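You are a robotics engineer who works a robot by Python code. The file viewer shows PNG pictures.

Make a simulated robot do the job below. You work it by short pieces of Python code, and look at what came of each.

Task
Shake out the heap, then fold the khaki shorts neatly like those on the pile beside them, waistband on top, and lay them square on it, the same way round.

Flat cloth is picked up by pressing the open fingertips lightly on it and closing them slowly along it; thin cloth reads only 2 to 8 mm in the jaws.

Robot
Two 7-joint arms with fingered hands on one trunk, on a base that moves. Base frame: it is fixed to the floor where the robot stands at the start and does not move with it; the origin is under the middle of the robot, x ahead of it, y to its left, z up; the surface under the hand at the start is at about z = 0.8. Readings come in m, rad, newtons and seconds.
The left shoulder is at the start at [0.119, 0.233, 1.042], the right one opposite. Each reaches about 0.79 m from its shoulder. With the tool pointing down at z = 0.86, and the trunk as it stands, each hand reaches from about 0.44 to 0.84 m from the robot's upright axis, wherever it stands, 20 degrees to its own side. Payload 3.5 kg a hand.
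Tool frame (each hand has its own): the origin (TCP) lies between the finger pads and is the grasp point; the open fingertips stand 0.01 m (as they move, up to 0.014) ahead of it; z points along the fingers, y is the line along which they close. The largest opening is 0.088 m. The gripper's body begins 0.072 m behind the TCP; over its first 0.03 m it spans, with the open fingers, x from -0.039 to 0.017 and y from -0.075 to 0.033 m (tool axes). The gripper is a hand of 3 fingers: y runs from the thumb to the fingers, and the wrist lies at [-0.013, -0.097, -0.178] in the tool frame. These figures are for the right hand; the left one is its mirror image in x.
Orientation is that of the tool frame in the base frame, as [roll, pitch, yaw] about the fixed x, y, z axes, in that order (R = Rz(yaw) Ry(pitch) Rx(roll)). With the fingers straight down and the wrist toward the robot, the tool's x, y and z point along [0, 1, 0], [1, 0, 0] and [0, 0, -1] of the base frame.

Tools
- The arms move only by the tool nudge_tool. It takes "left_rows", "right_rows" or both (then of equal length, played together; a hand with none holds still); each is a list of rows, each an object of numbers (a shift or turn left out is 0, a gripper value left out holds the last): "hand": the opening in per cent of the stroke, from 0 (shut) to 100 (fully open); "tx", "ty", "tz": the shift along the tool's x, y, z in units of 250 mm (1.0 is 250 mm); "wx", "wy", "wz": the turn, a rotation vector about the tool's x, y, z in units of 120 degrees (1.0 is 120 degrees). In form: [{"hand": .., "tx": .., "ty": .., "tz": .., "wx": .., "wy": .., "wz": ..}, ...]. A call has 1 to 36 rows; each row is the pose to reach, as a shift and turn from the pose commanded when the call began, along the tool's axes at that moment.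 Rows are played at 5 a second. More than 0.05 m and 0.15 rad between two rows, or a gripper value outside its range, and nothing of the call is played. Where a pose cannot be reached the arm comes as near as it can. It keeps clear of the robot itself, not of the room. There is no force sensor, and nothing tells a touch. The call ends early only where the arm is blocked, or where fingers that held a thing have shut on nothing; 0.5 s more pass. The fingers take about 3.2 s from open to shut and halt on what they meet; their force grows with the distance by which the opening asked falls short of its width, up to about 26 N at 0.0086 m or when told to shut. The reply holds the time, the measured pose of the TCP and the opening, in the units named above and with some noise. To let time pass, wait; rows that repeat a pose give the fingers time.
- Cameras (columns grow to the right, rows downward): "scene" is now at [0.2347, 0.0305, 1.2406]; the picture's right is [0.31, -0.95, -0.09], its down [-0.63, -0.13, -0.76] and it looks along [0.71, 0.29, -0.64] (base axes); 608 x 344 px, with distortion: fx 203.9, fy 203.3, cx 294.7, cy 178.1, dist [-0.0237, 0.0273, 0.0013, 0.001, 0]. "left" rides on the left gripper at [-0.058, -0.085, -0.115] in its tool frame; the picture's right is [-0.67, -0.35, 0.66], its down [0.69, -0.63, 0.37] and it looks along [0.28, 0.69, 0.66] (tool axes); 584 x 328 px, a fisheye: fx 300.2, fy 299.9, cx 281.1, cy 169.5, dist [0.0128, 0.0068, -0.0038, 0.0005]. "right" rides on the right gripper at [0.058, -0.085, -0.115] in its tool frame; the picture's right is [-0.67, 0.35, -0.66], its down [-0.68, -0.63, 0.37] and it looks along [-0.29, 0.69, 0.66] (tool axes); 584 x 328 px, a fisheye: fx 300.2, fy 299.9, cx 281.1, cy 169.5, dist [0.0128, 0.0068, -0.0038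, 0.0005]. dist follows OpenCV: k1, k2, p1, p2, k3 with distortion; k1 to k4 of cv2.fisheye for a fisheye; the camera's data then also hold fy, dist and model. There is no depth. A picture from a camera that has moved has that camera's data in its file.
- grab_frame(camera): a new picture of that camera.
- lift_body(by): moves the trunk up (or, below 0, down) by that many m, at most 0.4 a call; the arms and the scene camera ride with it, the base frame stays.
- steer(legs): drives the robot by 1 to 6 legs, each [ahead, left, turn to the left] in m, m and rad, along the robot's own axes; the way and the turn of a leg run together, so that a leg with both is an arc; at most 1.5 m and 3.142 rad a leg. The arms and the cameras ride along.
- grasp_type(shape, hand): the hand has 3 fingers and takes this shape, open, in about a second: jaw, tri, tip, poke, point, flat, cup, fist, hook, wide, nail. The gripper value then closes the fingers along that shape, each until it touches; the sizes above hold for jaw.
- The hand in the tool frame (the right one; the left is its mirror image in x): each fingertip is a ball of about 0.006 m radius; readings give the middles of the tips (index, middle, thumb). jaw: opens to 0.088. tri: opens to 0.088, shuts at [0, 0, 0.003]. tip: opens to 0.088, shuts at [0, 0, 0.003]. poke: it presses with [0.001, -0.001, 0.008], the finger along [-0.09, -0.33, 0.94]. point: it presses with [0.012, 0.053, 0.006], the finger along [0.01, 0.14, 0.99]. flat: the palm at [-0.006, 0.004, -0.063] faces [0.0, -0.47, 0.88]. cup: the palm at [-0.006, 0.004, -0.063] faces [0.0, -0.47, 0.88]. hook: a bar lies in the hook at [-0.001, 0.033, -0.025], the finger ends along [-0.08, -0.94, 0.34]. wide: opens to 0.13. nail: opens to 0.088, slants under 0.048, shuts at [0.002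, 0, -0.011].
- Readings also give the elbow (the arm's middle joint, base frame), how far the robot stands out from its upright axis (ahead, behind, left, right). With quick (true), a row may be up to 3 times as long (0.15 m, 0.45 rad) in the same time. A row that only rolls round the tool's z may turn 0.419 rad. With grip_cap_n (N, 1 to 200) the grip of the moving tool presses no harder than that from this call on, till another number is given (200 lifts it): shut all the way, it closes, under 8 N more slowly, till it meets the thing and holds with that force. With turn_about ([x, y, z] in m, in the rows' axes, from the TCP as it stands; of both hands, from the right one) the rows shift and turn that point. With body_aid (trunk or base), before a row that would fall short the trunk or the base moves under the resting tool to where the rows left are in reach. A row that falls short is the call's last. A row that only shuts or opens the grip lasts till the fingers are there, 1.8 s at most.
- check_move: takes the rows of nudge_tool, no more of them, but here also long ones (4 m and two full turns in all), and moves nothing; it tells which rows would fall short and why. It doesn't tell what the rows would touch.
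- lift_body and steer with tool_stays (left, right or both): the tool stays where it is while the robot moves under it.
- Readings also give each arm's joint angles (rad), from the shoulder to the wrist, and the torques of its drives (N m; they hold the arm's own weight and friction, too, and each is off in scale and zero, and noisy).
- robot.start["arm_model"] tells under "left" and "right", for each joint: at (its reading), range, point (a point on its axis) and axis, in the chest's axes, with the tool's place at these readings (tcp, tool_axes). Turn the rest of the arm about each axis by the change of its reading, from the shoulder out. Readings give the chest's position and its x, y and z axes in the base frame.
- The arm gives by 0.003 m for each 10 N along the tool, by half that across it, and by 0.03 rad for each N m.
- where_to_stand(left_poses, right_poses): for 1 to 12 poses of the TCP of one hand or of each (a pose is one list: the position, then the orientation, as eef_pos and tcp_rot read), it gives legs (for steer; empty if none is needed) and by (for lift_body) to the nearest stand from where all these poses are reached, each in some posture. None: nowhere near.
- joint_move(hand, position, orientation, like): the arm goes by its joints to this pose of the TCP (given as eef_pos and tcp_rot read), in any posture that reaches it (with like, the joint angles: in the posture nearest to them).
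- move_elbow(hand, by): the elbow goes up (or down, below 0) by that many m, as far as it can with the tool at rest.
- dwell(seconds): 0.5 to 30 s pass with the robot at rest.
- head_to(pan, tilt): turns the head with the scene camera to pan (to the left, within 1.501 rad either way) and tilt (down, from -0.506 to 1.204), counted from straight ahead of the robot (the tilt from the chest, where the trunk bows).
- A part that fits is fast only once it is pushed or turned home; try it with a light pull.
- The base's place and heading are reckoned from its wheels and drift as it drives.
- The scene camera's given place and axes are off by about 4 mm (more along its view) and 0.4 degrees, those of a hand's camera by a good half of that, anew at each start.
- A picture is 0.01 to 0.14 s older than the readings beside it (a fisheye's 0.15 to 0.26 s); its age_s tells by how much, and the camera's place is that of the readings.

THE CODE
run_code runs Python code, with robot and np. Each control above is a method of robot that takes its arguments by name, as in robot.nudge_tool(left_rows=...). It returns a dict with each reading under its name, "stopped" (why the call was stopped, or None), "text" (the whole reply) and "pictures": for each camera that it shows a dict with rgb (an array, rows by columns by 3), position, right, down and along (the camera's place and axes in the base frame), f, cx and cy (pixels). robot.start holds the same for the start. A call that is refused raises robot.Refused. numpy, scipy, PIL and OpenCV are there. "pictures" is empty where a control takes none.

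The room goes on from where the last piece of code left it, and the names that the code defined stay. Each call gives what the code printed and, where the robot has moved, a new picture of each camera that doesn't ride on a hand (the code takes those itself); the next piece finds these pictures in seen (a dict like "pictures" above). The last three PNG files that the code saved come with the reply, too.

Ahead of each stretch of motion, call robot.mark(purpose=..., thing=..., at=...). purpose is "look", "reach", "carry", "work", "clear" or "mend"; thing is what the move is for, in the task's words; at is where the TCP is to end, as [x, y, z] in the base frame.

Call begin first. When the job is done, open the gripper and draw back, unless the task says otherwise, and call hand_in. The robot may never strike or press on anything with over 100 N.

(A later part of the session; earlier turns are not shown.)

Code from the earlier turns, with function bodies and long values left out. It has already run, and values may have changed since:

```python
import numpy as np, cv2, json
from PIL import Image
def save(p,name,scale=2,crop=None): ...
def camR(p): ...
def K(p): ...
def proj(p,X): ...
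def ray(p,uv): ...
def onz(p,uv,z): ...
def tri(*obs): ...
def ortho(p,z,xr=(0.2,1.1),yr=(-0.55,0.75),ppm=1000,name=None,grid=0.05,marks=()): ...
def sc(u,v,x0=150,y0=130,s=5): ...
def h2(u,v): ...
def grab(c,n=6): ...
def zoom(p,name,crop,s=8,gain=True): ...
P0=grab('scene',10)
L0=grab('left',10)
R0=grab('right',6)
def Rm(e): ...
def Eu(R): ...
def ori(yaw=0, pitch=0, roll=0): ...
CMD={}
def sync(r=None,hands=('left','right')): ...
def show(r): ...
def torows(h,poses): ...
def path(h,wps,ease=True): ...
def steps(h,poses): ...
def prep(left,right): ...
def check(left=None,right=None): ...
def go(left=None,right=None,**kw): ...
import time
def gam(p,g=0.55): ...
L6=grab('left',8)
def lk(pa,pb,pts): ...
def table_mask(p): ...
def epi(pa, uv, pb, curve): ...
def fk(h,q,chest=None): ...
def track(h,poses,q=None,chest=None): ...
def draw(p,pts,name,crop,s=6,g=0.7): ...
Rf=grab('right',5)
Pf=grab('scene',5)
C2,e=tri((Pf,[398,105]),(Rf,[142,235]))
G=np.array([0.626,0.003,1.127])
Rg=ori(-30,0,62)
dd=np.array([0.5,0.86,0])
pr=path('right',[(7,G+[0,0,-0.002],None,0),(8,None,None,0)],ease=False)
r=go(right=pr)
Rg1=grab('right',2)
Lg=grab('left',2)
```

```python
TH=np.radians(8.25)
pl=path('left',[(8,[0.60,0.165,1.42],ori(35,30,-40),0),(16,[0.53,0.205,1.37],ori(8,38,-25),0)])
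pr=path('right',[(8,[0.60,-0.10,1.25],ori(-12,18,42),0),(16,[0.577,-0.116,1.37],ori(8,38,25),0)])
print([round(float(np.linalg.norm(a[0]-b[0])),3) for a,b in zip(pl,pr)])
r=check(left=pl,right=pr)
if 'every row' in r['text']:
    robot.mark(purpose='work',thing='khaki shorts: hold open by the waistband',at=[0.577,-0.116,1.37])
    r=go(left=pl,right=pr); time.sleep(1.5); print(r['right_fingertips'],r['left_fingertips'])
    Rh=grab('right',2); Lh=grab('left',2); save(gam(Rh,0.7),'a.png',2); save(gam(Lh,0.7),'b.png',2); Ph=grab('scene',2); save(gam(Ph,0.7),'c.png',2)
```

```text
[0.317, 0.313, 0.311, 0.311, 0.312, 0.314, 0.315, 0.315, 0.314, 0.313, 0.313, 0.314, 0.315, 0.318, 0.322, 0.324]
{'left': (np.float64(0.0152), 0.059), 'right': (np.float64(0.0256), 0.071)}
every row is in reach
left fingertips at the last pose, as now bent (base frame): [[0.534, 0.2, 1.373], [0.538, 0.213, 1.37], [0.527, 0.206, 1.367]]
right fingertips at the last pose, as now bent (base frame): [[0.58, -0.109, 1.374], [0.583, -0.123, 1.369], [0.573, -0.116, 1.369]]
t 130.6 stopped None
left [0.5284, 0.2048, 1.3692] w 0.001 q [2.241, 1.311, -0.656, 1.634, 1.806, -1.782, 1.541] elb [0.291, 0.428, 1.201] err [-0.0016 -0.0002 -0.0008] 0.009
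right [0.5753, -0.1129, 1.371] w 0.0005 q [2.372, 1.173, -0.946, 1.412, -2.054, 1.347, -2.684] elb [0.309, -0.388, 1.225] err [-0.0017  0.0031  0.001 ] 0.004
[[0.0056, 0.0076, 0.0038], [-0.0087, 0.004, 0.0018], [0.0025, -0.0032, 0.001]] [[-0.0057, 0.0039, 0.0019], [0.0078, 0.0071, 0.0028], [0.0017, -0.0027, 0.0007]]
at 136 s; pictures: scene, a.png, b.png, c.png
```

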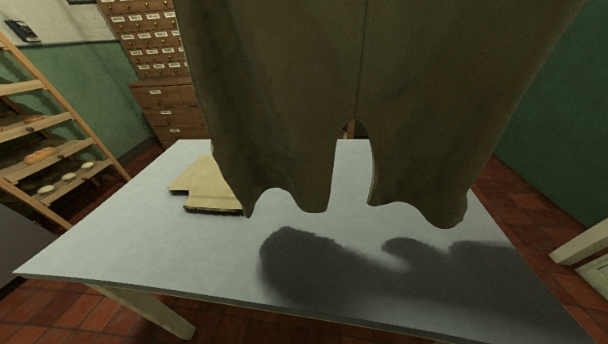

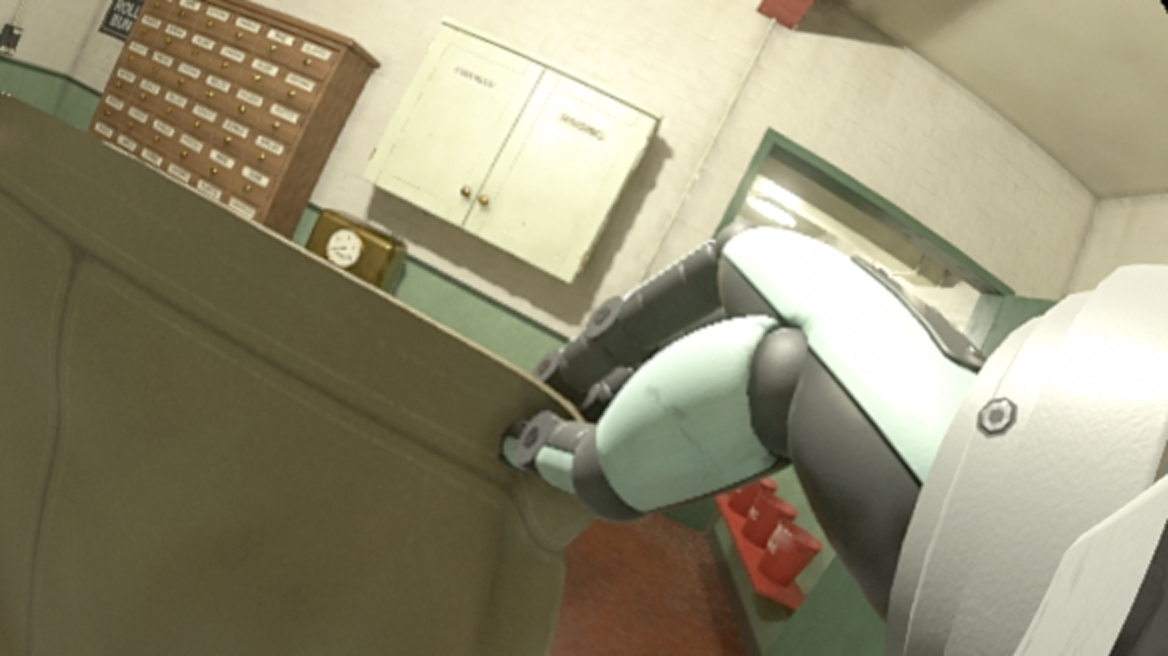

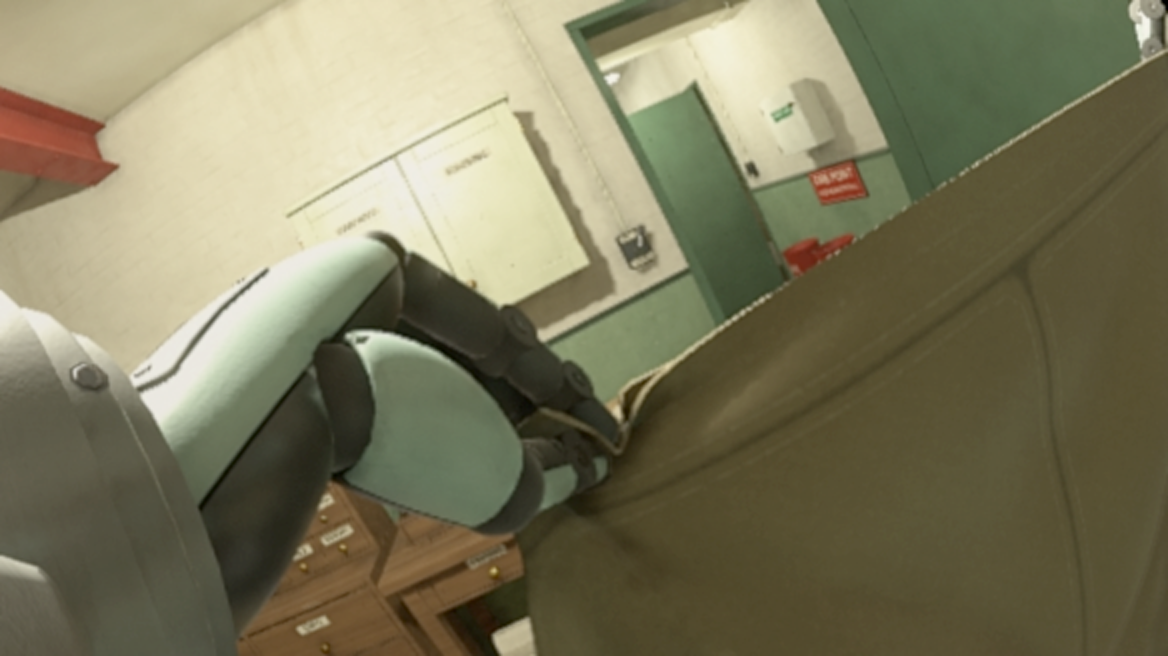

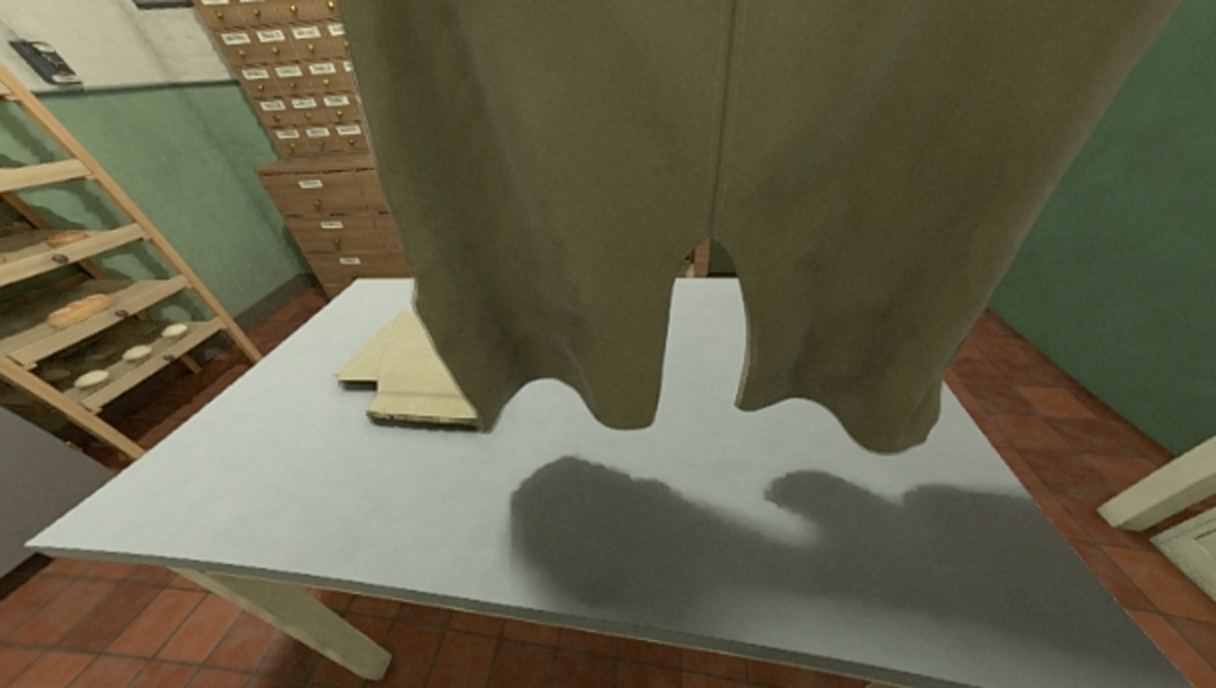

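```python
def onplane(p,uv,p0,n):
    d=ray(p,uv); t=((np.array(p0)-p['position'])@n)/(d@n); return (p['position']+d*t[:,None]).squeeze()
n=np.array([np.cos(TH),np.sin(TH),0])
for uv in [h2(484,430),h2(640,428),h2(738,406),h2(880,453),h2(706,240)]: print(onplane(Ph,uv,[0.553,0.045,1.37],n).round(3))
print('table',onz(P0,[[13.5,273],[436,140],[179,139.5],[400,334.5]],0.8).round(3))
for pit in (25,35,45):
  for xe in (0.83,0.86,0.89):
    pl=path('left',[(6,[0.38,0.158,1.30],ori(0,30,-25),0),(22,[xe,0.158,0.825],ori(-8,pit,-15),0)])
    pr=path('right',[(6,[0.38,-0.158,1.30],ori(0,30,25),0),(22,[xe,-0.158,0.825],ori(8,pit,15),0)])
    t=robot.check_move(left_rows=torows('left',pl),right_rows=torows('right',pr))['text']
    print(pit,xe,[l[:200] for l in t.split('\n') if 'fingertips' not in l])
```

```text
[0.515 0.308 0.834]
[0.544 0.104 0.861]
[0.559 0.001 0.908]
[ 0.582 -0.153  0.847]
[0.552 0.049 1.096]
table [[ 0.252  0.792  0.8  ]
 [ 1.061 -0.24   0.8  ]
 [ 0.896  0.893  0.8  ]
 [ 0.369 -0.072  0.8  ]]
25 0.83 ['every row is in reach']
25 0.86 ['left hand would fall short: row 22 (row 22: the arm is stretched; short by 0.008 m and 0.0 rad; the last pose is in reach with the trunk moved by -0.1 m; with body_aid the robot looks for a place from', 'right hand would fall short: row 22 (row 22: joint 3 at its end (1 is at the shoulder); short by 0.009 m and 0.0 rad; the last pose is in reach with the trunk moved by -0.1 m; with body_aid the robot ']
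25 0.89 ['left hand would fall short: row 22 (row 22: the arm is stretched; short by 0.04 m and 0.0 rad; the last pose is in reach with the trunk moved by -0.1 m; with body_aid the robot looks for a place from ', 'right hand would fall short: row 22 (row 22: joint 3 at its end (1 is at the shoulder); short by 0.04 m and 0.0 rad; the last pose is in reach with the trunk moved by -0.1 m; with body_aid the robot l']
35 0.83 ['right hand would fall short: row 19 (row 19: joint 5 at its end (1 is at the shoulder); short by 0.033 m and 0.017 rad; another posture of the arm reaches the last pose; with body_aid the robot looks ']
35 0.86 ['every row is in reach']
35 0.89 ['left hand would fall short: row 22 (row 22: the arm is stretched; short by 0.029 m and 0.0 rad; the last pose is in reach with the trunk moved by -0.1 m; with body_aid the robot looks for a place from', 'right hand would fall short: row 22 (row 22: the arm is stretched; short by 0.029 m and 0.0 rad; the last pose is in reach with the trunk moved by -0.1 m; with body_aid the robot looks for a place fro']
45 0.83 ['right hand would fall short: row 14, 15, 17, 18, 19, 20, 21, 22 (row 14: joint 4 at its end (1 is at the shoulder); short by 0.039 m and 0.017 rad; another posture of the arm reaches the last pose; wi']
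45 0.86 ['right hand would fall short: row 17, 18, 19, 20, 21, 22 (row 17: joint 5 at its end (1 is at the shoulder); short by 0.044 m and 0.017 rad; another posture of the arm reaches the last pose; with body_']
45 0.89 ['left hand would fall short: row 22 (row 22: the arm is stretched; short by 0.024 m and 0.0 rad; the last pose is in reach with the trunk moved by -0.1 m; with body_aid the robot looks for a place from', 'right hand would fall short: row 17, 18, 19, 20, 21, 22 (row 17: joint 5 at its end (1 is at the shoulder); short by 0.042 m and 0.017 rad; the last pose is in reach with the trunk moved by -0.1 m; wi']
at 138 s; pictures: scene
```

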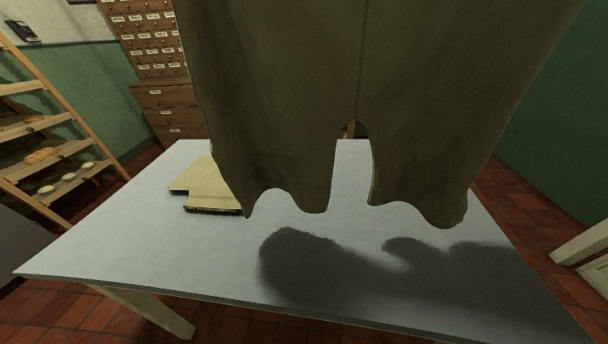

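```python
for x in (0.9,0.95,1.0,1.05,1.1,1.2):
    r=robot.where_to_stand(right_poses=[[x,-0.10,0.815]+Eu(ori(8,0,0)).tolist()],left_poses=[[x-0.047,0.22,0.815]+Eu(ori(8,0,0)).tolist()])
    print(x,r['text'][:300])
zoom(gam(L0,0.5),'a.png',(470,230,584,328),7); zoom(gam(R0,0.5),'b.png',(0,230,130,328),7); zoom(gam(L6,0.5),'c.png',(470,0,584,130),7)
```

```text
0.9 legs: [[0.15, 0.075, 0.0]]
by: -0.1
0.95 legs: [[0.15, 0.075, 0.0]]
by: -0.1
1.0 legs: [[0.825, -0.525, 0.0], [0.0, 0.0, 1.047]]
by: -0.1
1.05 legs: [[1.2, 0.075, 0.0]]
by: -0.1
1.1 legs: [[1.2, 0.075, 0.0]]
by: -0.1
1.2 legs: [[1.2, 0.15, 0.0]]
by: -0.1
at 138 s; pictures: scene, a.png, b.png, c.png
```

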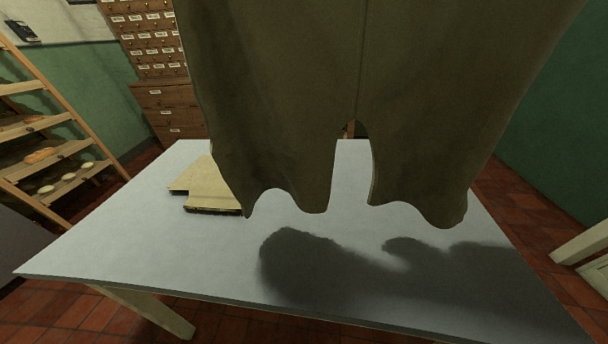

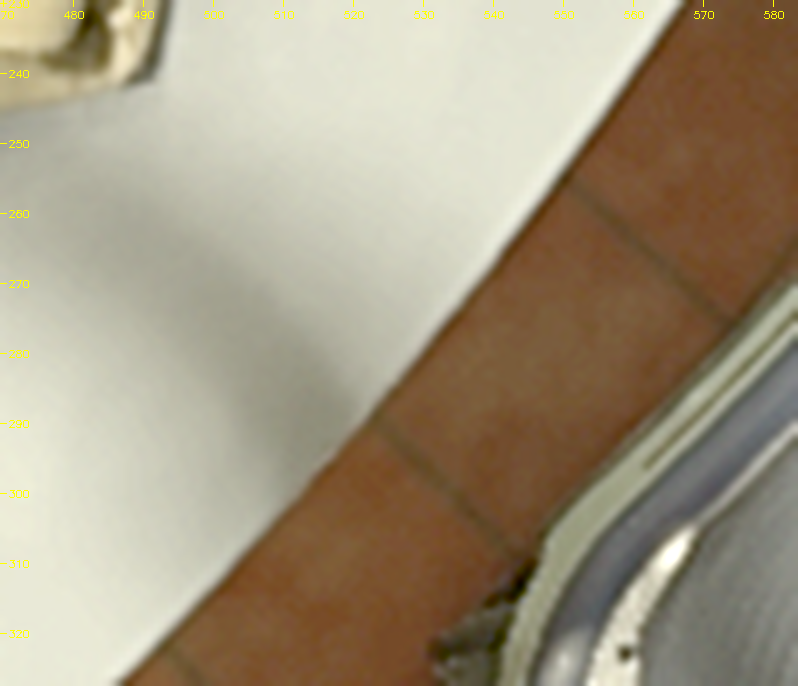

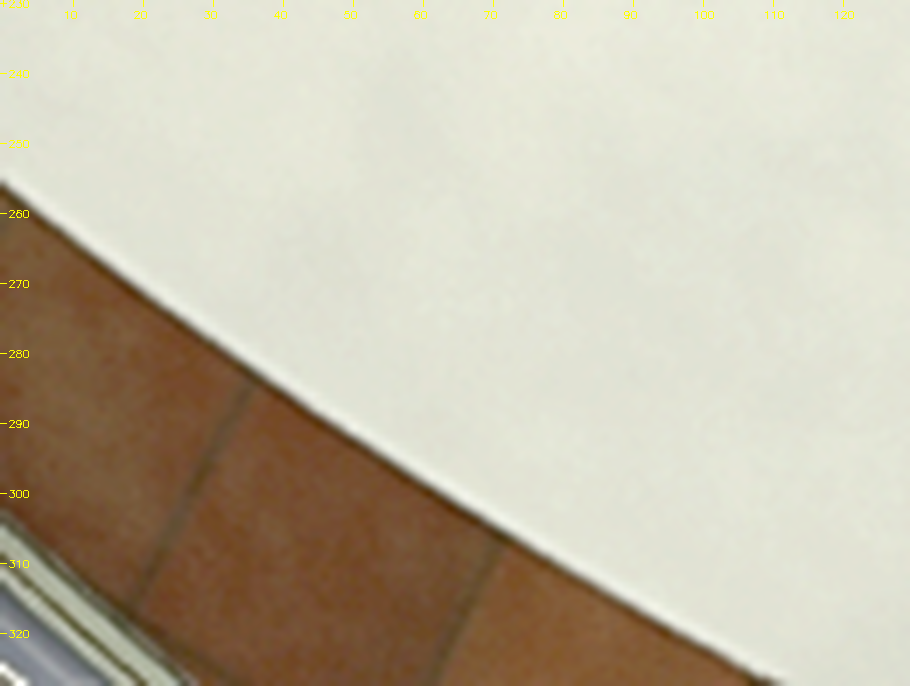

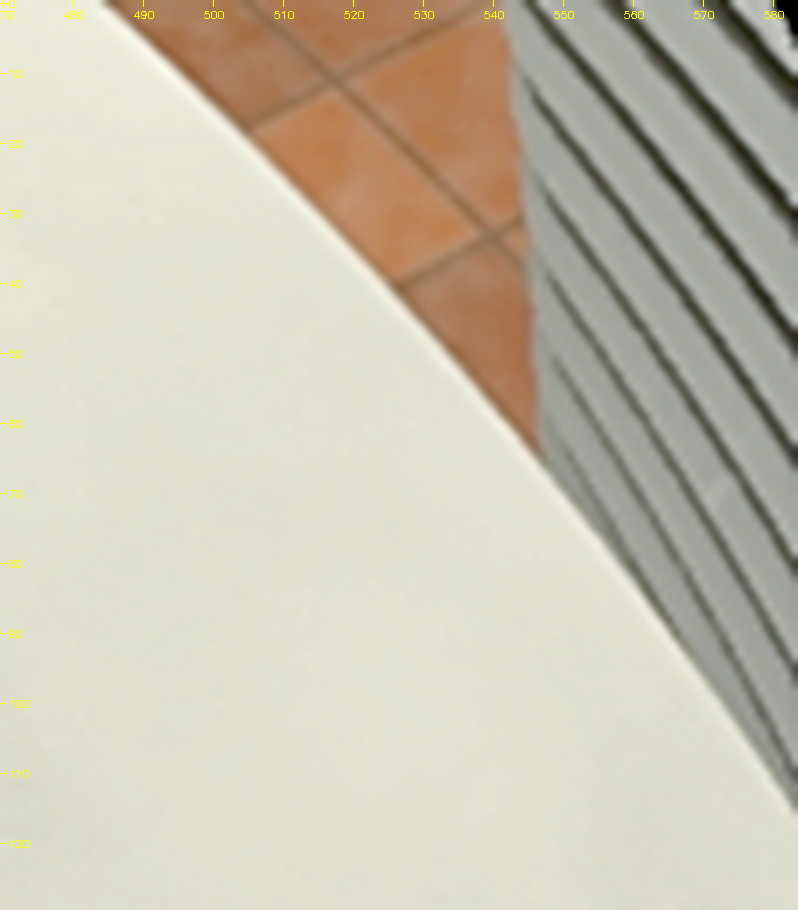

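```python
O=np.array([0.416,-0.333,0]); m_=np.array([-np.sin(TH),np.cos(TH),0])
def T(u,v,z): return O+u*n+v*m_+np.array([0,0,z])
def UV(p):
    p=np.asarray(p,float); return np.stack([(p-O)@n,(p-O)@m_],-1)
print(UV(CMD['left'][0]),UV(CMD['right'][0]))
l0,r0=CMD['left'][0]-0.004*m_,CMD['right'][0]+0.004*m_
seq=[(0,0.0),(0.015,0.05),(0.025,0.075),(-0.015,0.0),(-0.015,0.0),(0.025,0.075),(0.025,0.075),(-0.015,0.0),(-0.015,0.0),(-0.01,0.0)]
pl=[(l0+a*n+[0,0,b],CMD['left'][1],0) for a,b in seq]; pr=[(r0+a*n+[0,0,b],CMD['right'][1],0) for a,b in seq]
r=check(left=pl,right=pr)
if 'every row' in r['text']:
    robot.mark(purpose='work',thing='khaki shorts: shake out',at=pr[-1][0].tolist())
    r=go(left=pl,right=pr,quick=True); print(r['right_fingertips'],r['left_fingertips'])
    Rh=grab('right',1); Lh=grab('left',1); save(gam(Rh,0.7),'a.png',2); save(gam(Lh,0.7),'b.png',2)
```

```text
[0.19001929 0.51607429] [0.19047177 0.19165204]
{'left': (np.float64(0.085), 0.0), 'right': (np.float64(0.085), 0.0)}
every row is in reach
left fingertips at the last pose, as now bent (base frame): [[0.523, 0.195, 1.373], [0.528, 0.208, 1.369], [0.518, 0.201, 1.367]]
right fingertips at the last pose, as now bent (base frame): [[0.57, -0.107, 1.375], [0.571, -0.121, 1.369], [0.562, -0.112, 1.37]]
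t 141.0 stopped None
left [0.5192, 0.2009, 1.3696] w 0.001 q [2.258, 1.319, -0.665, 1.658, 1.826, -1.805, 1.578] elb [0.288, 0.429, 1.204] err [-0.0015  0.0013 -0.0004] 0.006
right [0.5661, -0.1132, 1.3713] w 0.0003 q [2.389, 1.199, -0.97, 1.454, -2.04, 1.339, -2.655] elb [0.303, -0.394, 1.228] err [-0.0004  0.0003  0.0013] 0.005
[[0.0056, 0.0076, 0.0038], [-0.0095, 0.0028, 0.0011], [0.0032, -0.0029, 0.0001]] [[-0.0057, 0.0039, 0.0019], [0.0078, 0.0071, 0.0028], [0.0017, -0.0027, 0.0007]]
at 142 s; pictures: scene, a.png, b.png
```

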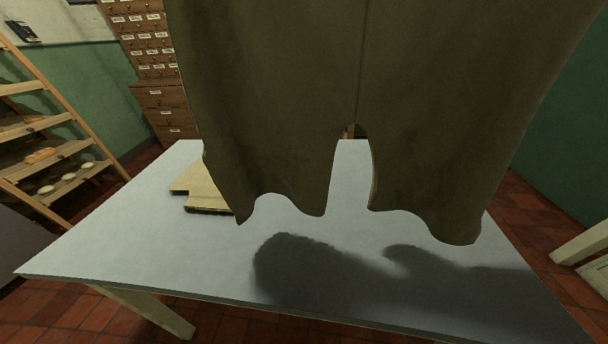

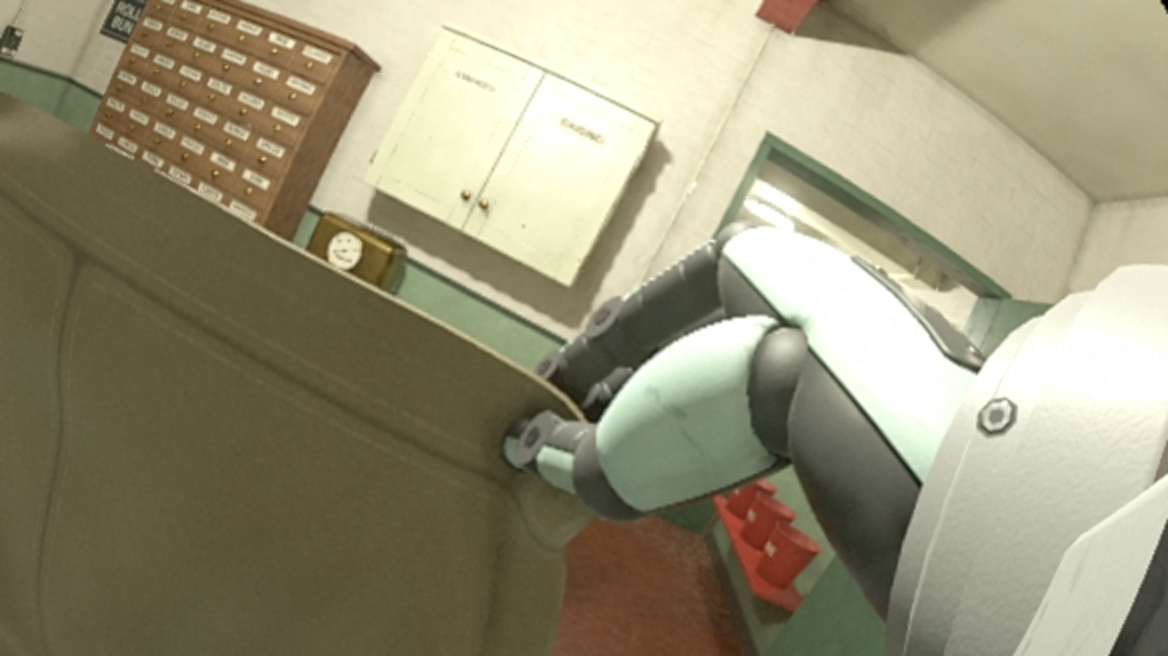

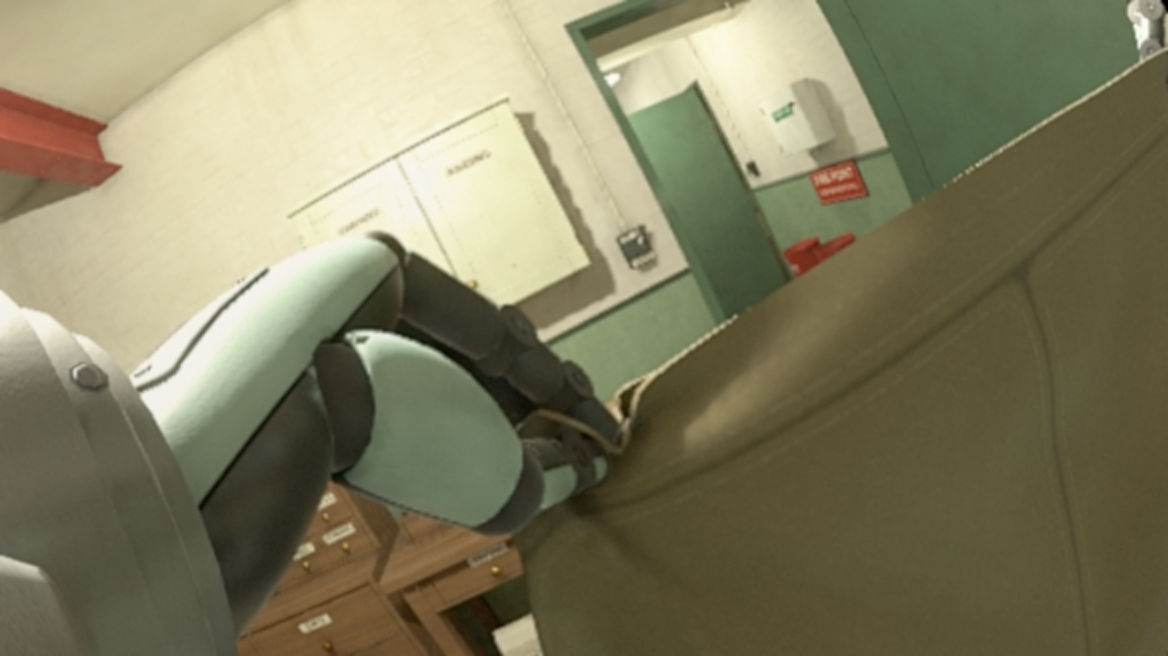

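```python
VL,VR=0.493,0.177
way=[(10,0.02,1.36,30),(12,0.022,1.345,30),(16,0.10,1.27,28),(22,0.235,1.165,25),(27,0.32,1.10,22)]
pl=path('left',[(k,T(u,VL,z),ori(3,p,-25),0) for k,u,z,p in way])
pr=path('right',[(k,T(u,VR,z),ori(12,p,25),0) for k,u,z,p in way])
r=check(left=pl,right=pr)
if 'every row' in r['text']:
    robot.mark(purpose='work',thing='khaki shorts: lay out flat',at=T(0.575,VR,0.825).tolist())
    r=go(left=pl,right=pr)
    Pi=grab('scene',2); save(gam(Pi,0.7),'c.png',2)
```

```text
{'left': (np.float64(0.0342), 0.017), 'right': (np.float64(0.0342), 0.016)}
every row is in reach
left fingertips at the last pose, as now bent (base frame): [[0.665, 0.195, 1.102], [0.669, 0.207, 1.097], [0.659, 0.202, 1.097]]
right fingertips at the last pose, as now bent (base frame): [[0.712, -0.104, 1.103], [0.713, -0.119, 1.098], [0.703, -0.11, 1.101]]
t 151.9 stopped None
left [0.6603, 0.2011, 1.1002] w 0.0013 q [1.649, 1.333, -0.794, 1.749, 1.545, -1.173, 1.367] elb [0.312, 0.461, 1.093] err [-0.0016  0.0003  0.0002] 0.007
right [0.7067, -0.1109, 1.1013] w 0.0003 q [1.866, 1.091, -1.04, 1.412, -1.906, 0.958, -2.702] elb [0.365, -0.397, 1.113] err [-0.0006  0.001   0.0013] 0.005
at 153 s; pictures: scene, c.png
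```

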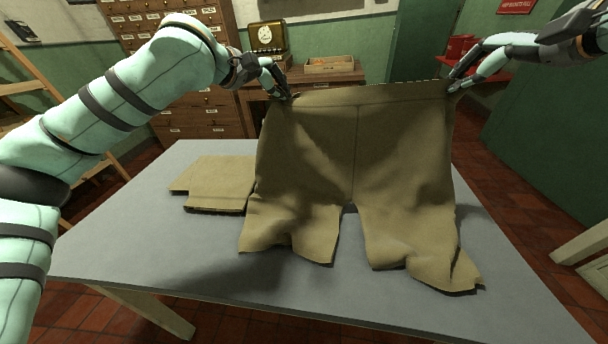

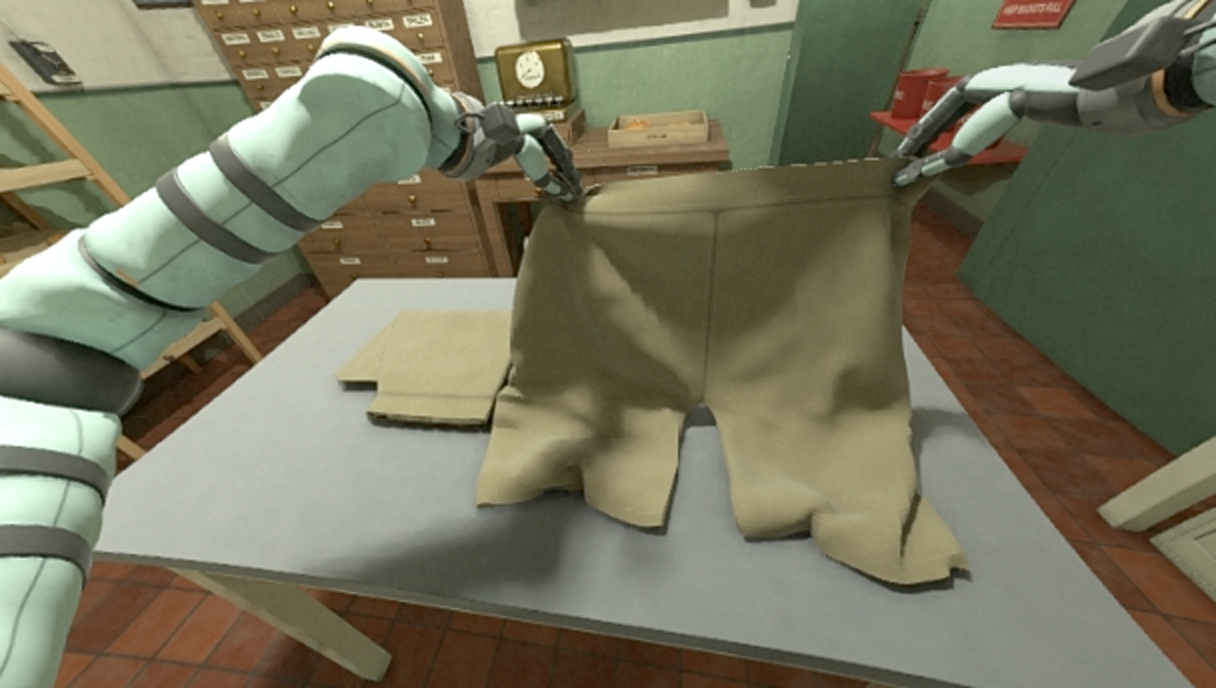

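```python
def tortho(p,z=0.803,ur=(-0.05,0.70),vr=(-0.05,1.05),ppm=1000,name=None,grid=0.05,marks=(),g=0.8):
    us=np.arange(ur[1],ur[0],-1/ppm); vs=np.arange(vr[1],vr[0],-1/ppm)
    V,U=np.meshgrid(vs,us); X=O+U.ravel()[:,None]*n+V.ravel()[:,None]*m_+np.array([0,0,z])
    uv=proj(p,X).astype(np.float32)
    im=cv2.remap(np.ascontiguousarray(gam(p,g)['rgb']),uv[:,0].reshape(U.shape),uv[:,1].reshape(U.shape),cv2.INTER_CUBIC)
    if grid:
        o=im.copy()
        for x in np.arange(np.ceil(ur[0]/grid)*grid,ur[1],grid):
            v=int(round((ur[1]-x)*ppm)); cv2.line(o,(0,v),(o.shape[1],v),(0,0,255),1)
            for a in (im,o): cv2.putText(a,'%.2f'%x,(2,v-2),0,0.4,(255,255,0),1)
        for y in np.arange(np.ceil(vr[0]/grid)*grid,vr[1],grid):
            u=int(round((vr[1]-y)*ppm)); cv2.line(o,(u,0),(u,o.shape[0]),(0,0,255),1)
            for a in (im,o): cv2.putText(a,'%.2f'%y,(u+2,12),0,0.4,(255,255,0),1)
        im=cv2.addWeighted(im,0.82,o,0.18,0)
    for q in marks: cv2.circle(im,(int(round((vr[1]-q[1])*ppm)),int(round((ur[1]-q[0])*ppm))),4,(255,0,0),1)
    if name: Image.fromarray(im).save(name)
    return im
Pi=grab('scene',5)
tortho(Pi,name='a.png',ur=(-0.05,0.45),vr=(-0.03,0.77),ppm=1500)
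zoom(gam(Pi,0.7),'b.png',(230,190,500,305),4)
```

```text
at 153 s; pictures: a.png, b.png
```

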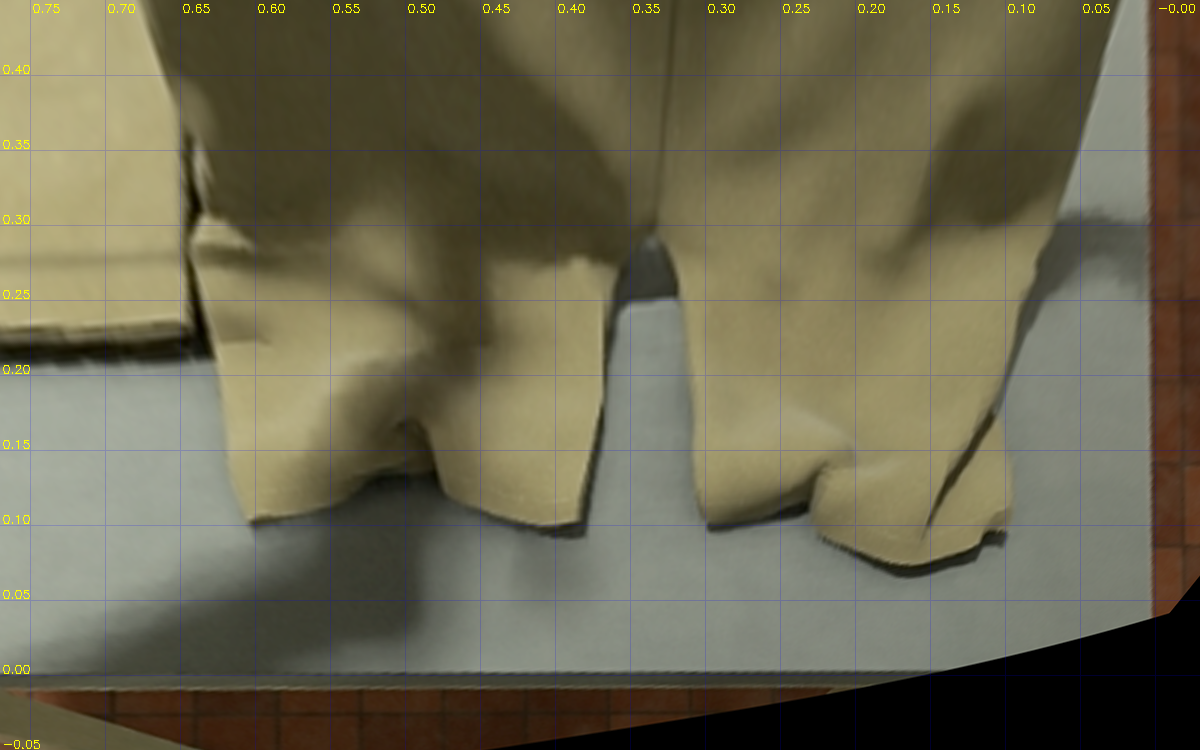

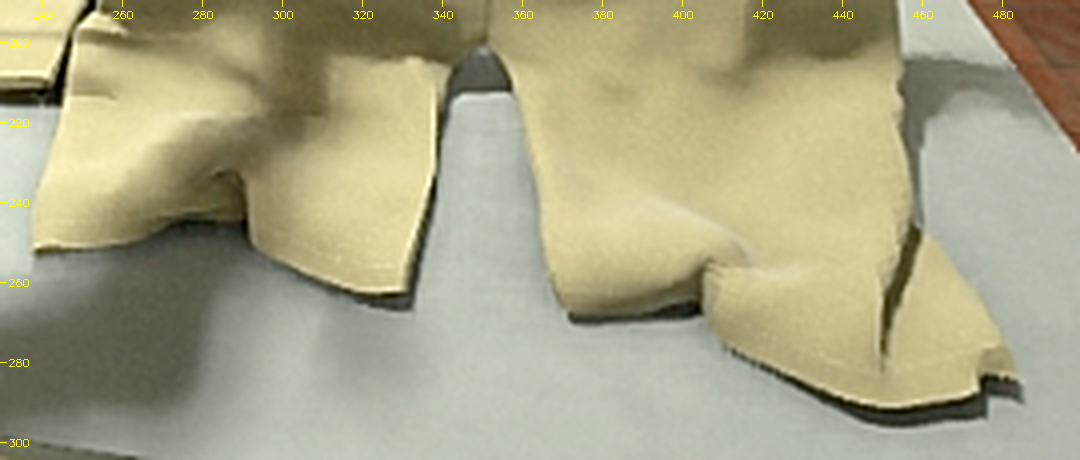

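```python
VL,VR=0.483,0.167
for u0,yl,yr,pit in [(-0.05,-15,30,10),(-0.04,3,12,15),(-0.06,-30,45,10),(-0.06,-10,25,0)]:
    way=[(7,0.14,1.27),(12,u0+0.01,1.33),(14,u0,1.30),(19,u0,1.14),(24,0.10,1.06),(31,0.30,0.94)]
    pl=path('left',[(k,T(u,VL,z),ori(yl if 10<k<22 else 0,pit if 10<k<22 else 18,-25),0) for k,u,z in way])
    pr=path('right',[(k,T(u,VR,z),ori(yr if 10<k<22 else 14,pit if 10<k<22 else 18,25),0) for k,u,z in way])
    t=robot.check_move(left_rows=torows('left',pl),right_rows=torows('right',pr))['text']
    print(u0,yl,pit,steps('left',pl),steps('right',pr),[l[:200] for l in t.split('\n') if 'fingertips' not in l])
```

```text
-0.05 -15 10 (np.float64(0.0487), 0.061) (np.float64(0.0487), 0.064) ['right hand would fall short: row 12 (row 12: joint 7 at its end (1 is at the shoulder); short by 0.006 m and 0.017 rad; another posture of the arm reaches the last pose; with body_aid the robot looks ']
-0.04 3 15 (np.float64(0.046), 0.015) (np.float64(0.046), 0.013) ['left hand would fall short: row 19, 20, 21, 22, 23, 24, 25, 26, 27 (row 19: joint 4 at its end (1 is at the shoulder); short by 0.017 m and 0.0 rad; another posture of the arm reaches the last pose; w']
-0.06 -30 10 (np.float64(0.0514), 0.112) (np.float64(0.0514), 0.115) ['left hand would fall short: row 12, 13, 14 (row 12: joint 5 at its end (1 is at the shoulder); short by 0.011 m and 0.052 rad; another posture of the arm reaches the last pose; with body_aid the robot', 'right hand would fall short: row 10, 11, 12, 13, 14, 15, 16 (row 10: joint 7 at its end (1 is at the shoulder); short by 0.034 m and 0.087 rad; another posture of the arm reaches the last pose; with b']
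-0.06 -10 0 (np.float64(0.0514), 0.074) (np.float64(0.0514), 0.076) ['left hand would fall short: row 11, 12, 13, 14, 15, 16, 20, 21, 22, 23 (row 11: joint 5 at its end (1 is at the shoulder); short by 0.006 m and 0.017 rad; another posture of the arm reaches the last p']
at 153 s; pictures: scene
```

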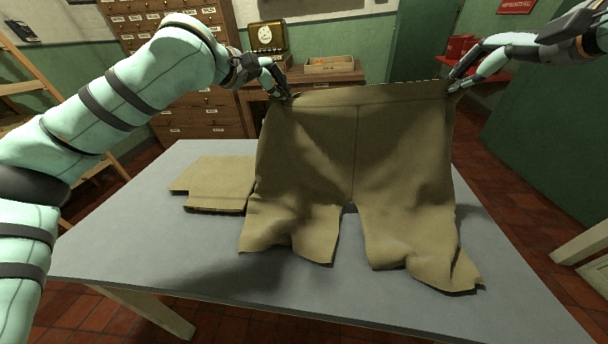

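```python
def mk(h,u0,y,pit,roll):
    s=1 if h=='right' else -1; V=VR if h=='right' else VL; y0=14 if h=='right' else 0
    way=[(7,0.15,1.26,y0,22,25),(13,u0+0.012,1.325,y,pit+10,roll),(15,u0,1.30,y,pit+8,roll),(20,u0,1.15,y,pit,roll),(25,0.09,1.06,y,pit,roll),(33,0.30,0.94,y0,15,20)]
    return path(h,[(k,T(u,V,z),ori(yy,p,s*ro),0) for k,u,z,yy,p,ro in way])
good={}
for h,ys in (('left',(-10,-20,-30)),('right',(15,25,35))):
    for y in ys:
        for pit in (5,15):
            for roll in (25,40):
                p=mk(h,-0.07,y,pit,roll)
                t=robot.check_move(**{h+'_rows':torows(h,p)})['text'].split('\n')[0]
                print(h,y,pit,roll,steps(h,p),t[:110])
```

```text
left -10 5 25 (np.float64(0.0469), 0.037) every row is in reach
left -10 5 40 (np.float64(0.0469), 0.065) every row is in reach
left -10 15 25 (np.float64(0.0469), 0.031) every row is in reach
left -10 15 40 (np.float64(0.0469), 0.064) left hand would fall short: row 20, 21, 22, 23 (row 20: joint 4 at its end (1 is at the shoulder); short by 0.
left -20 5 25 (np.float64(0.0469), 0.064) every row is in reach
left -20 5 40 (np.float64(0.0469), 0.088) every row is in reach
left -20 15 25 (np.float64(0.0469), 0.061) every row is in reach
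left -20 15 40 (np.float64(0.0469), 0.089) every row is in reach
left -30 5 25 (np.float64(0.0469), 0.092) every row is in reach
left -30 5 40 (np.float64(0.0469), 0.114) every row is in reach
left -30 15 25 (np.float64(0.0469), 0.09) every row is in reach
left -30 15 40 (np.float64(0.0469), 0.116) every row is in reach
right 15 5 25 (np.float64(0.0469), 0.029) every row is in reach
right 15 5 40 (np.float64(0.0469), 0.051) every row is in reach
right 15 15 25 (np.float64(0.0469), 0.029) every row is in reach
right 15 15 40 (np.float64(0.0469), 0.047) every row is in reach
right 25 5 25 (np.float64(0.0469), 0.039) every row is in reach
right 25 5 40 (np.float64(0.0469), 0.067) every row is in reach
right 25 15 25 (np.float64(0.0469), 0.034) every row is in reach
right 25 15 40 (np.float64(0.0469), 0.066) every row is in reach
right 35 5 25 (np.float64(0.0469), 0.066) every row is in reach
right 35 5 40 (np.float64(0.0469), 0.091) every row is in reach
right 35 15 25 (np.float64(0.0469), 0.064) every row is in reach
right 35 15 40 (np.float64(0.0469), 0.091) right hand would fall short: row 26 (row 26: joint 7 at its end (1 is at the shoulder); short by 0.012 m and 0
at 153 s; pictures: scene
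```

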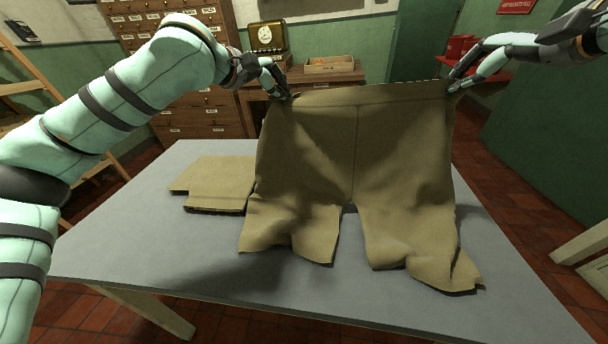

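```python
def two(way,VL,VR):
    pl=path('left',[(k,T(u,VL,z),ori(yl,p,-ro),0) for k,u,z,yl,yr,p,ro in way])
    pr=path('right',[(k,T(u,VR,z),ori(yr,p,ro),0) for k,u,z,yl,yr,p,ro in way]); return pl,pr
pl,pr=two([(8,0.15,1.27,0,14,22,25),(16,-0.06,1.335,-10,18,20,25),(19,-0.07,1.315,-10,18,18,25),(26,-0.07,1.14,-12,18,10,25)],VL,VR)
r=check(left=pl,right=pr)
if 'every row' in r['text']:
    robot.mark(purpose='mend',thing='khaki shorts: smooth the legs over the table edge',at=pr[-1][0].tolist())
    r=go(left=pl,right=pr)
    Rh=grab('right',1); Lh=grab('left',1); save(gam(Rh,0.7),'a.png',2); save(gam(Lh,0.7),'b.png',2)
```

```text
{'left': (np.float64(0.0361), 0.023), 'right': (np.float64(0.0361), 0.021)}
every row is in reach
left fingertips at the last pose, as now bent (base frame): [[0.279, 0.128, 1.141], [0.285, 0.14, 1.135], [0.274, 0.137, 1.137]]
right fingertips at the last pose, as now bent (base frame): [[0.326, -0.17, 1.141], [0.328, -0.185, 1.137], [0.318, -0.177, 1.141]]
t 158.5 stopped None
left [0.2767, 0.1356, 1.1397] w 0.0013 q [1.922, 1.81, -0.257, 2.51, 2.651, -1.559, 1.918] elb [0.168, 0.509, 1.159] err [-0.0007  0.0006 -0.0003] 0.006
right [0.3223, -0.1777, 1.1405] w 0.0003 q [2.178, 2.061, -0.857, 2.421, -1.23, 1.307, -2.583] elb [0.104, -0.519, 1.143] err [-0.0005  0.0001  0.0005] 0.005
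at 160 s; pictures: scene, a.png, b.png
```

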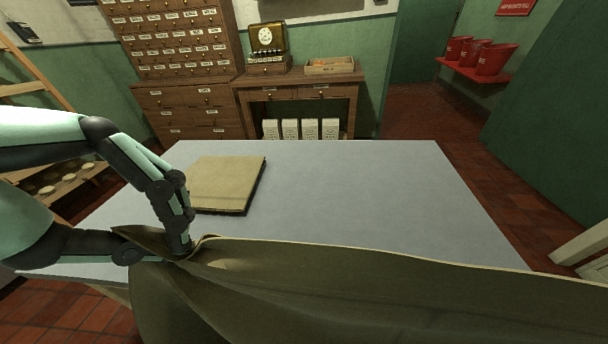

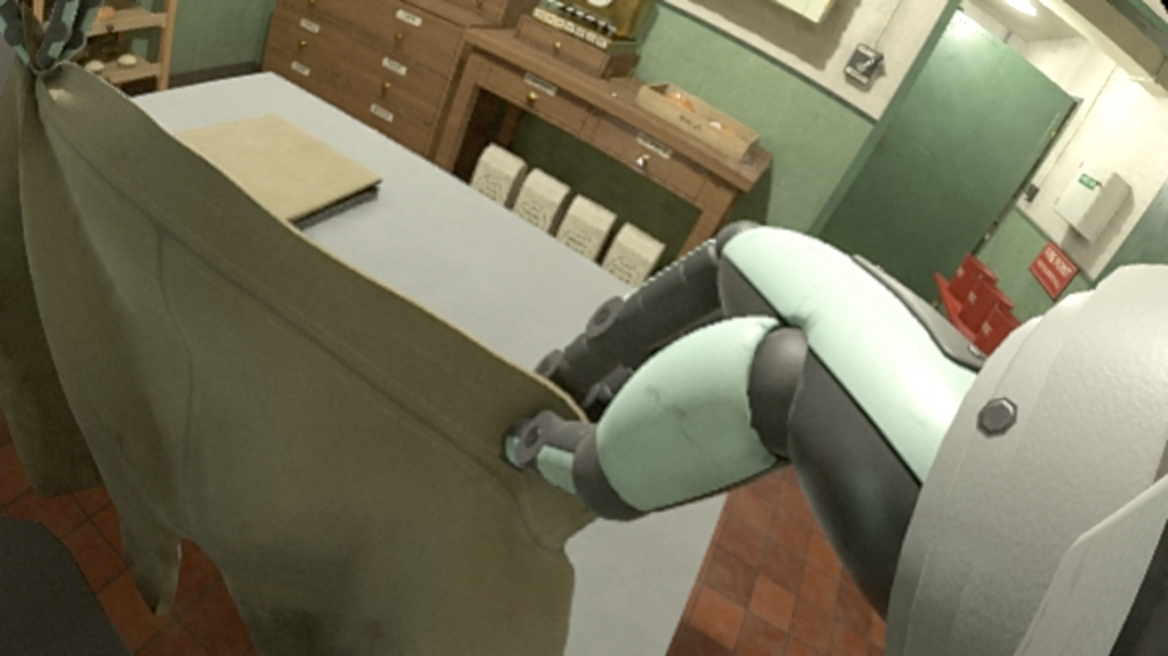

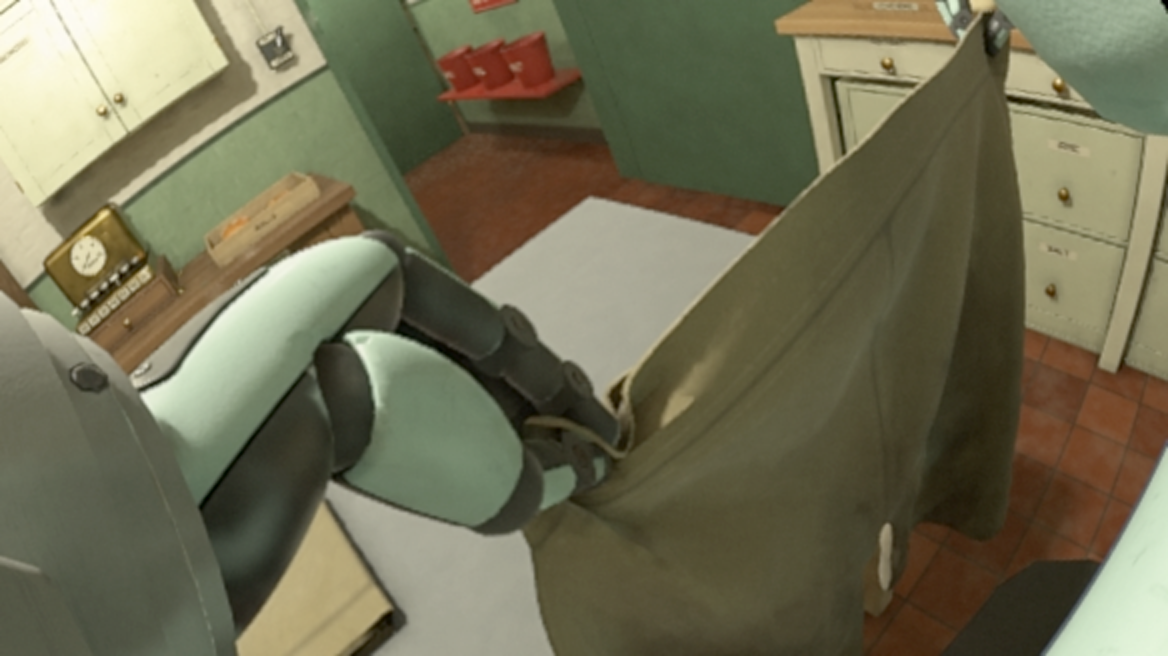

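```python
pl,pr=two([(5,0.02,1.03,-14,20,3,22),(11,0.14,0.93,-8,18,5,20),(17,0.27,0.875,0,14,12,18),(26,0.43,0.855,0,12,20,15)],VL,VR)
r=check(left=pl,right=pr)
if 'every row' in r['text']:
    robot.mark(purpose='work',thing='khaki shorts: lay out flat',at=T(0.54,VR,0.82).tolist())
    r=go(left=pl,right=pr)
    Pi=grab('scene',4); tortho(Pi,name='a.png',ur=(-0.05,0.6),vr=(-0.03,0.77),ppm=1500)
```

```text
{'left': (np.float64(0.0305), 0.033), 'right': (np.float64(0.0305), 0.028)}
left hand would fall short: row 1, 2, 3, 4, 5, 6, 7, 8, 9, 10, 20, 21, 22, 23, 24, 25, 26 (row 1: joint 4 at its end (1 is at the shoulder); short by 0.005 m and 0.0 rad; another posture of the arm reaches the last pose; with body_aid the robot looks for a place from which the rows are in reach)
left fingertips at the last pose, as now bent (base frame): [[0.776, 0.2, 0.856], [0.78, 0.213, 0.853], [0.769, 0.208, 0.853]]
right fingertips at the last pose, as now bent (base frame): [[0.823, -0.099, 0.857], [0.823, -0.114, 0.855], [0.814, -0.104, 0.856]]
at 162 s; pictures: scene
```

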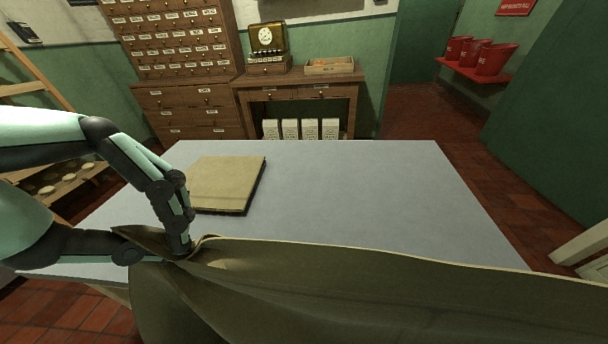

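```python
cands={'a':[(4,0.02,1.10,-18,20,5,22),(9,0.13,1.0,-15,18,3,20),(16,0.27,0.89,-5,14,10,18),(25,0.43,0.855,0,12,20,15)],
'b':[(4,0.02,1.11,-20,20,5,20),(9,0.13,1.01,-20,18,0,15),(16,0.27,0.89,-10,14,5,15),(25,0.43,0.855,0,12,15,15)],
'c':[(4,0.03,1.12,-15,20,8,22),(9,0.15,1.03,-10,18,8,20),(16,0.28,0.90,0,14,10,18),(25,0.43,0.855,0,12,20,15)]}
for k,w in cands.items():
    pl,pr=two(w,VL,VR); t=robot.check_move(left_rows=torows('left',pl),right_rows=torows('right',pr))['text']
    print(k,steps('left',pl),[l[:200] for l in t.split('\n') if 'fingertips' not in l], track('left',pl)[-1])
```

```text
a (np.float64(0.0325), 0.037) ['every row is in reach'] (array([ 1.28766784,  0.84977133, -0.73052632,  1.24088917,  1.04774424,
       -0.86037201,  0.94499584]), np.float64(0.00024468373388486676))
b (np.float64(0.0331), 0.046) ['right hand would fall short: row 25 (row 25: joint 7 at its end (1 is at the shoulder); short by 0.011 m and 0.017 rad; another posture of the arm reaches the last pose; with body_aid the robot looks '] (array([ 1.31472356,  0.807633  , -0.67767408,  1.17069545,  1.15729948,
       -0.98043241,  0.87843632]), np.float64(0.0002768324412203507))
c (np.float64(0.0333), 0.028) ['every row is in reach'] (array([ 1.29810416,  0.86020079, -0.75635206,  1.24146908,  1.05206392,
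       -0.84739513,  0.95662169]), np.float64(0.00022157371612354))
at 162 s; pictures: scene
```

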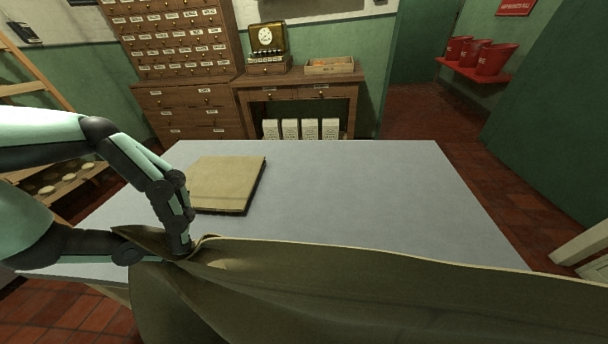

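```python
pl,pr=two(cands['a'],VL,VR)
robot.mark(purpose='work',thing='khaki shorts: lay out flat',at=T(0.54,VR,0.82).tolist())
r=go(left=pl,right=pr)
Pi=grab('scene',4); tortho(Pi,name='a.png',ur=(-0.05,0.6),vr=(-0.03,0.77),ppm=1500)
```

```text
t 167.3 stopped None
left [0.7711, 0.2066, 0.8544] w 0.0013 q [1.286, 0.878, -0.737, 1.29, 1.052, -0.876, 0.983] elb [0.362, 0.394, 0.953] err [-0.0011 -0.0001 -0.0006] 0.008
right [0.8194, -0.1046, 0.8565] w 0.0003 q [1.665, 0.648, -1.257, 0.771, -1.768, 0.529, -2.962] elb [0.414, -0.297, 1.012] err [0.0018 0.0014 0.0015] 0.007
at 168 s; pictures: scene, a.png
```

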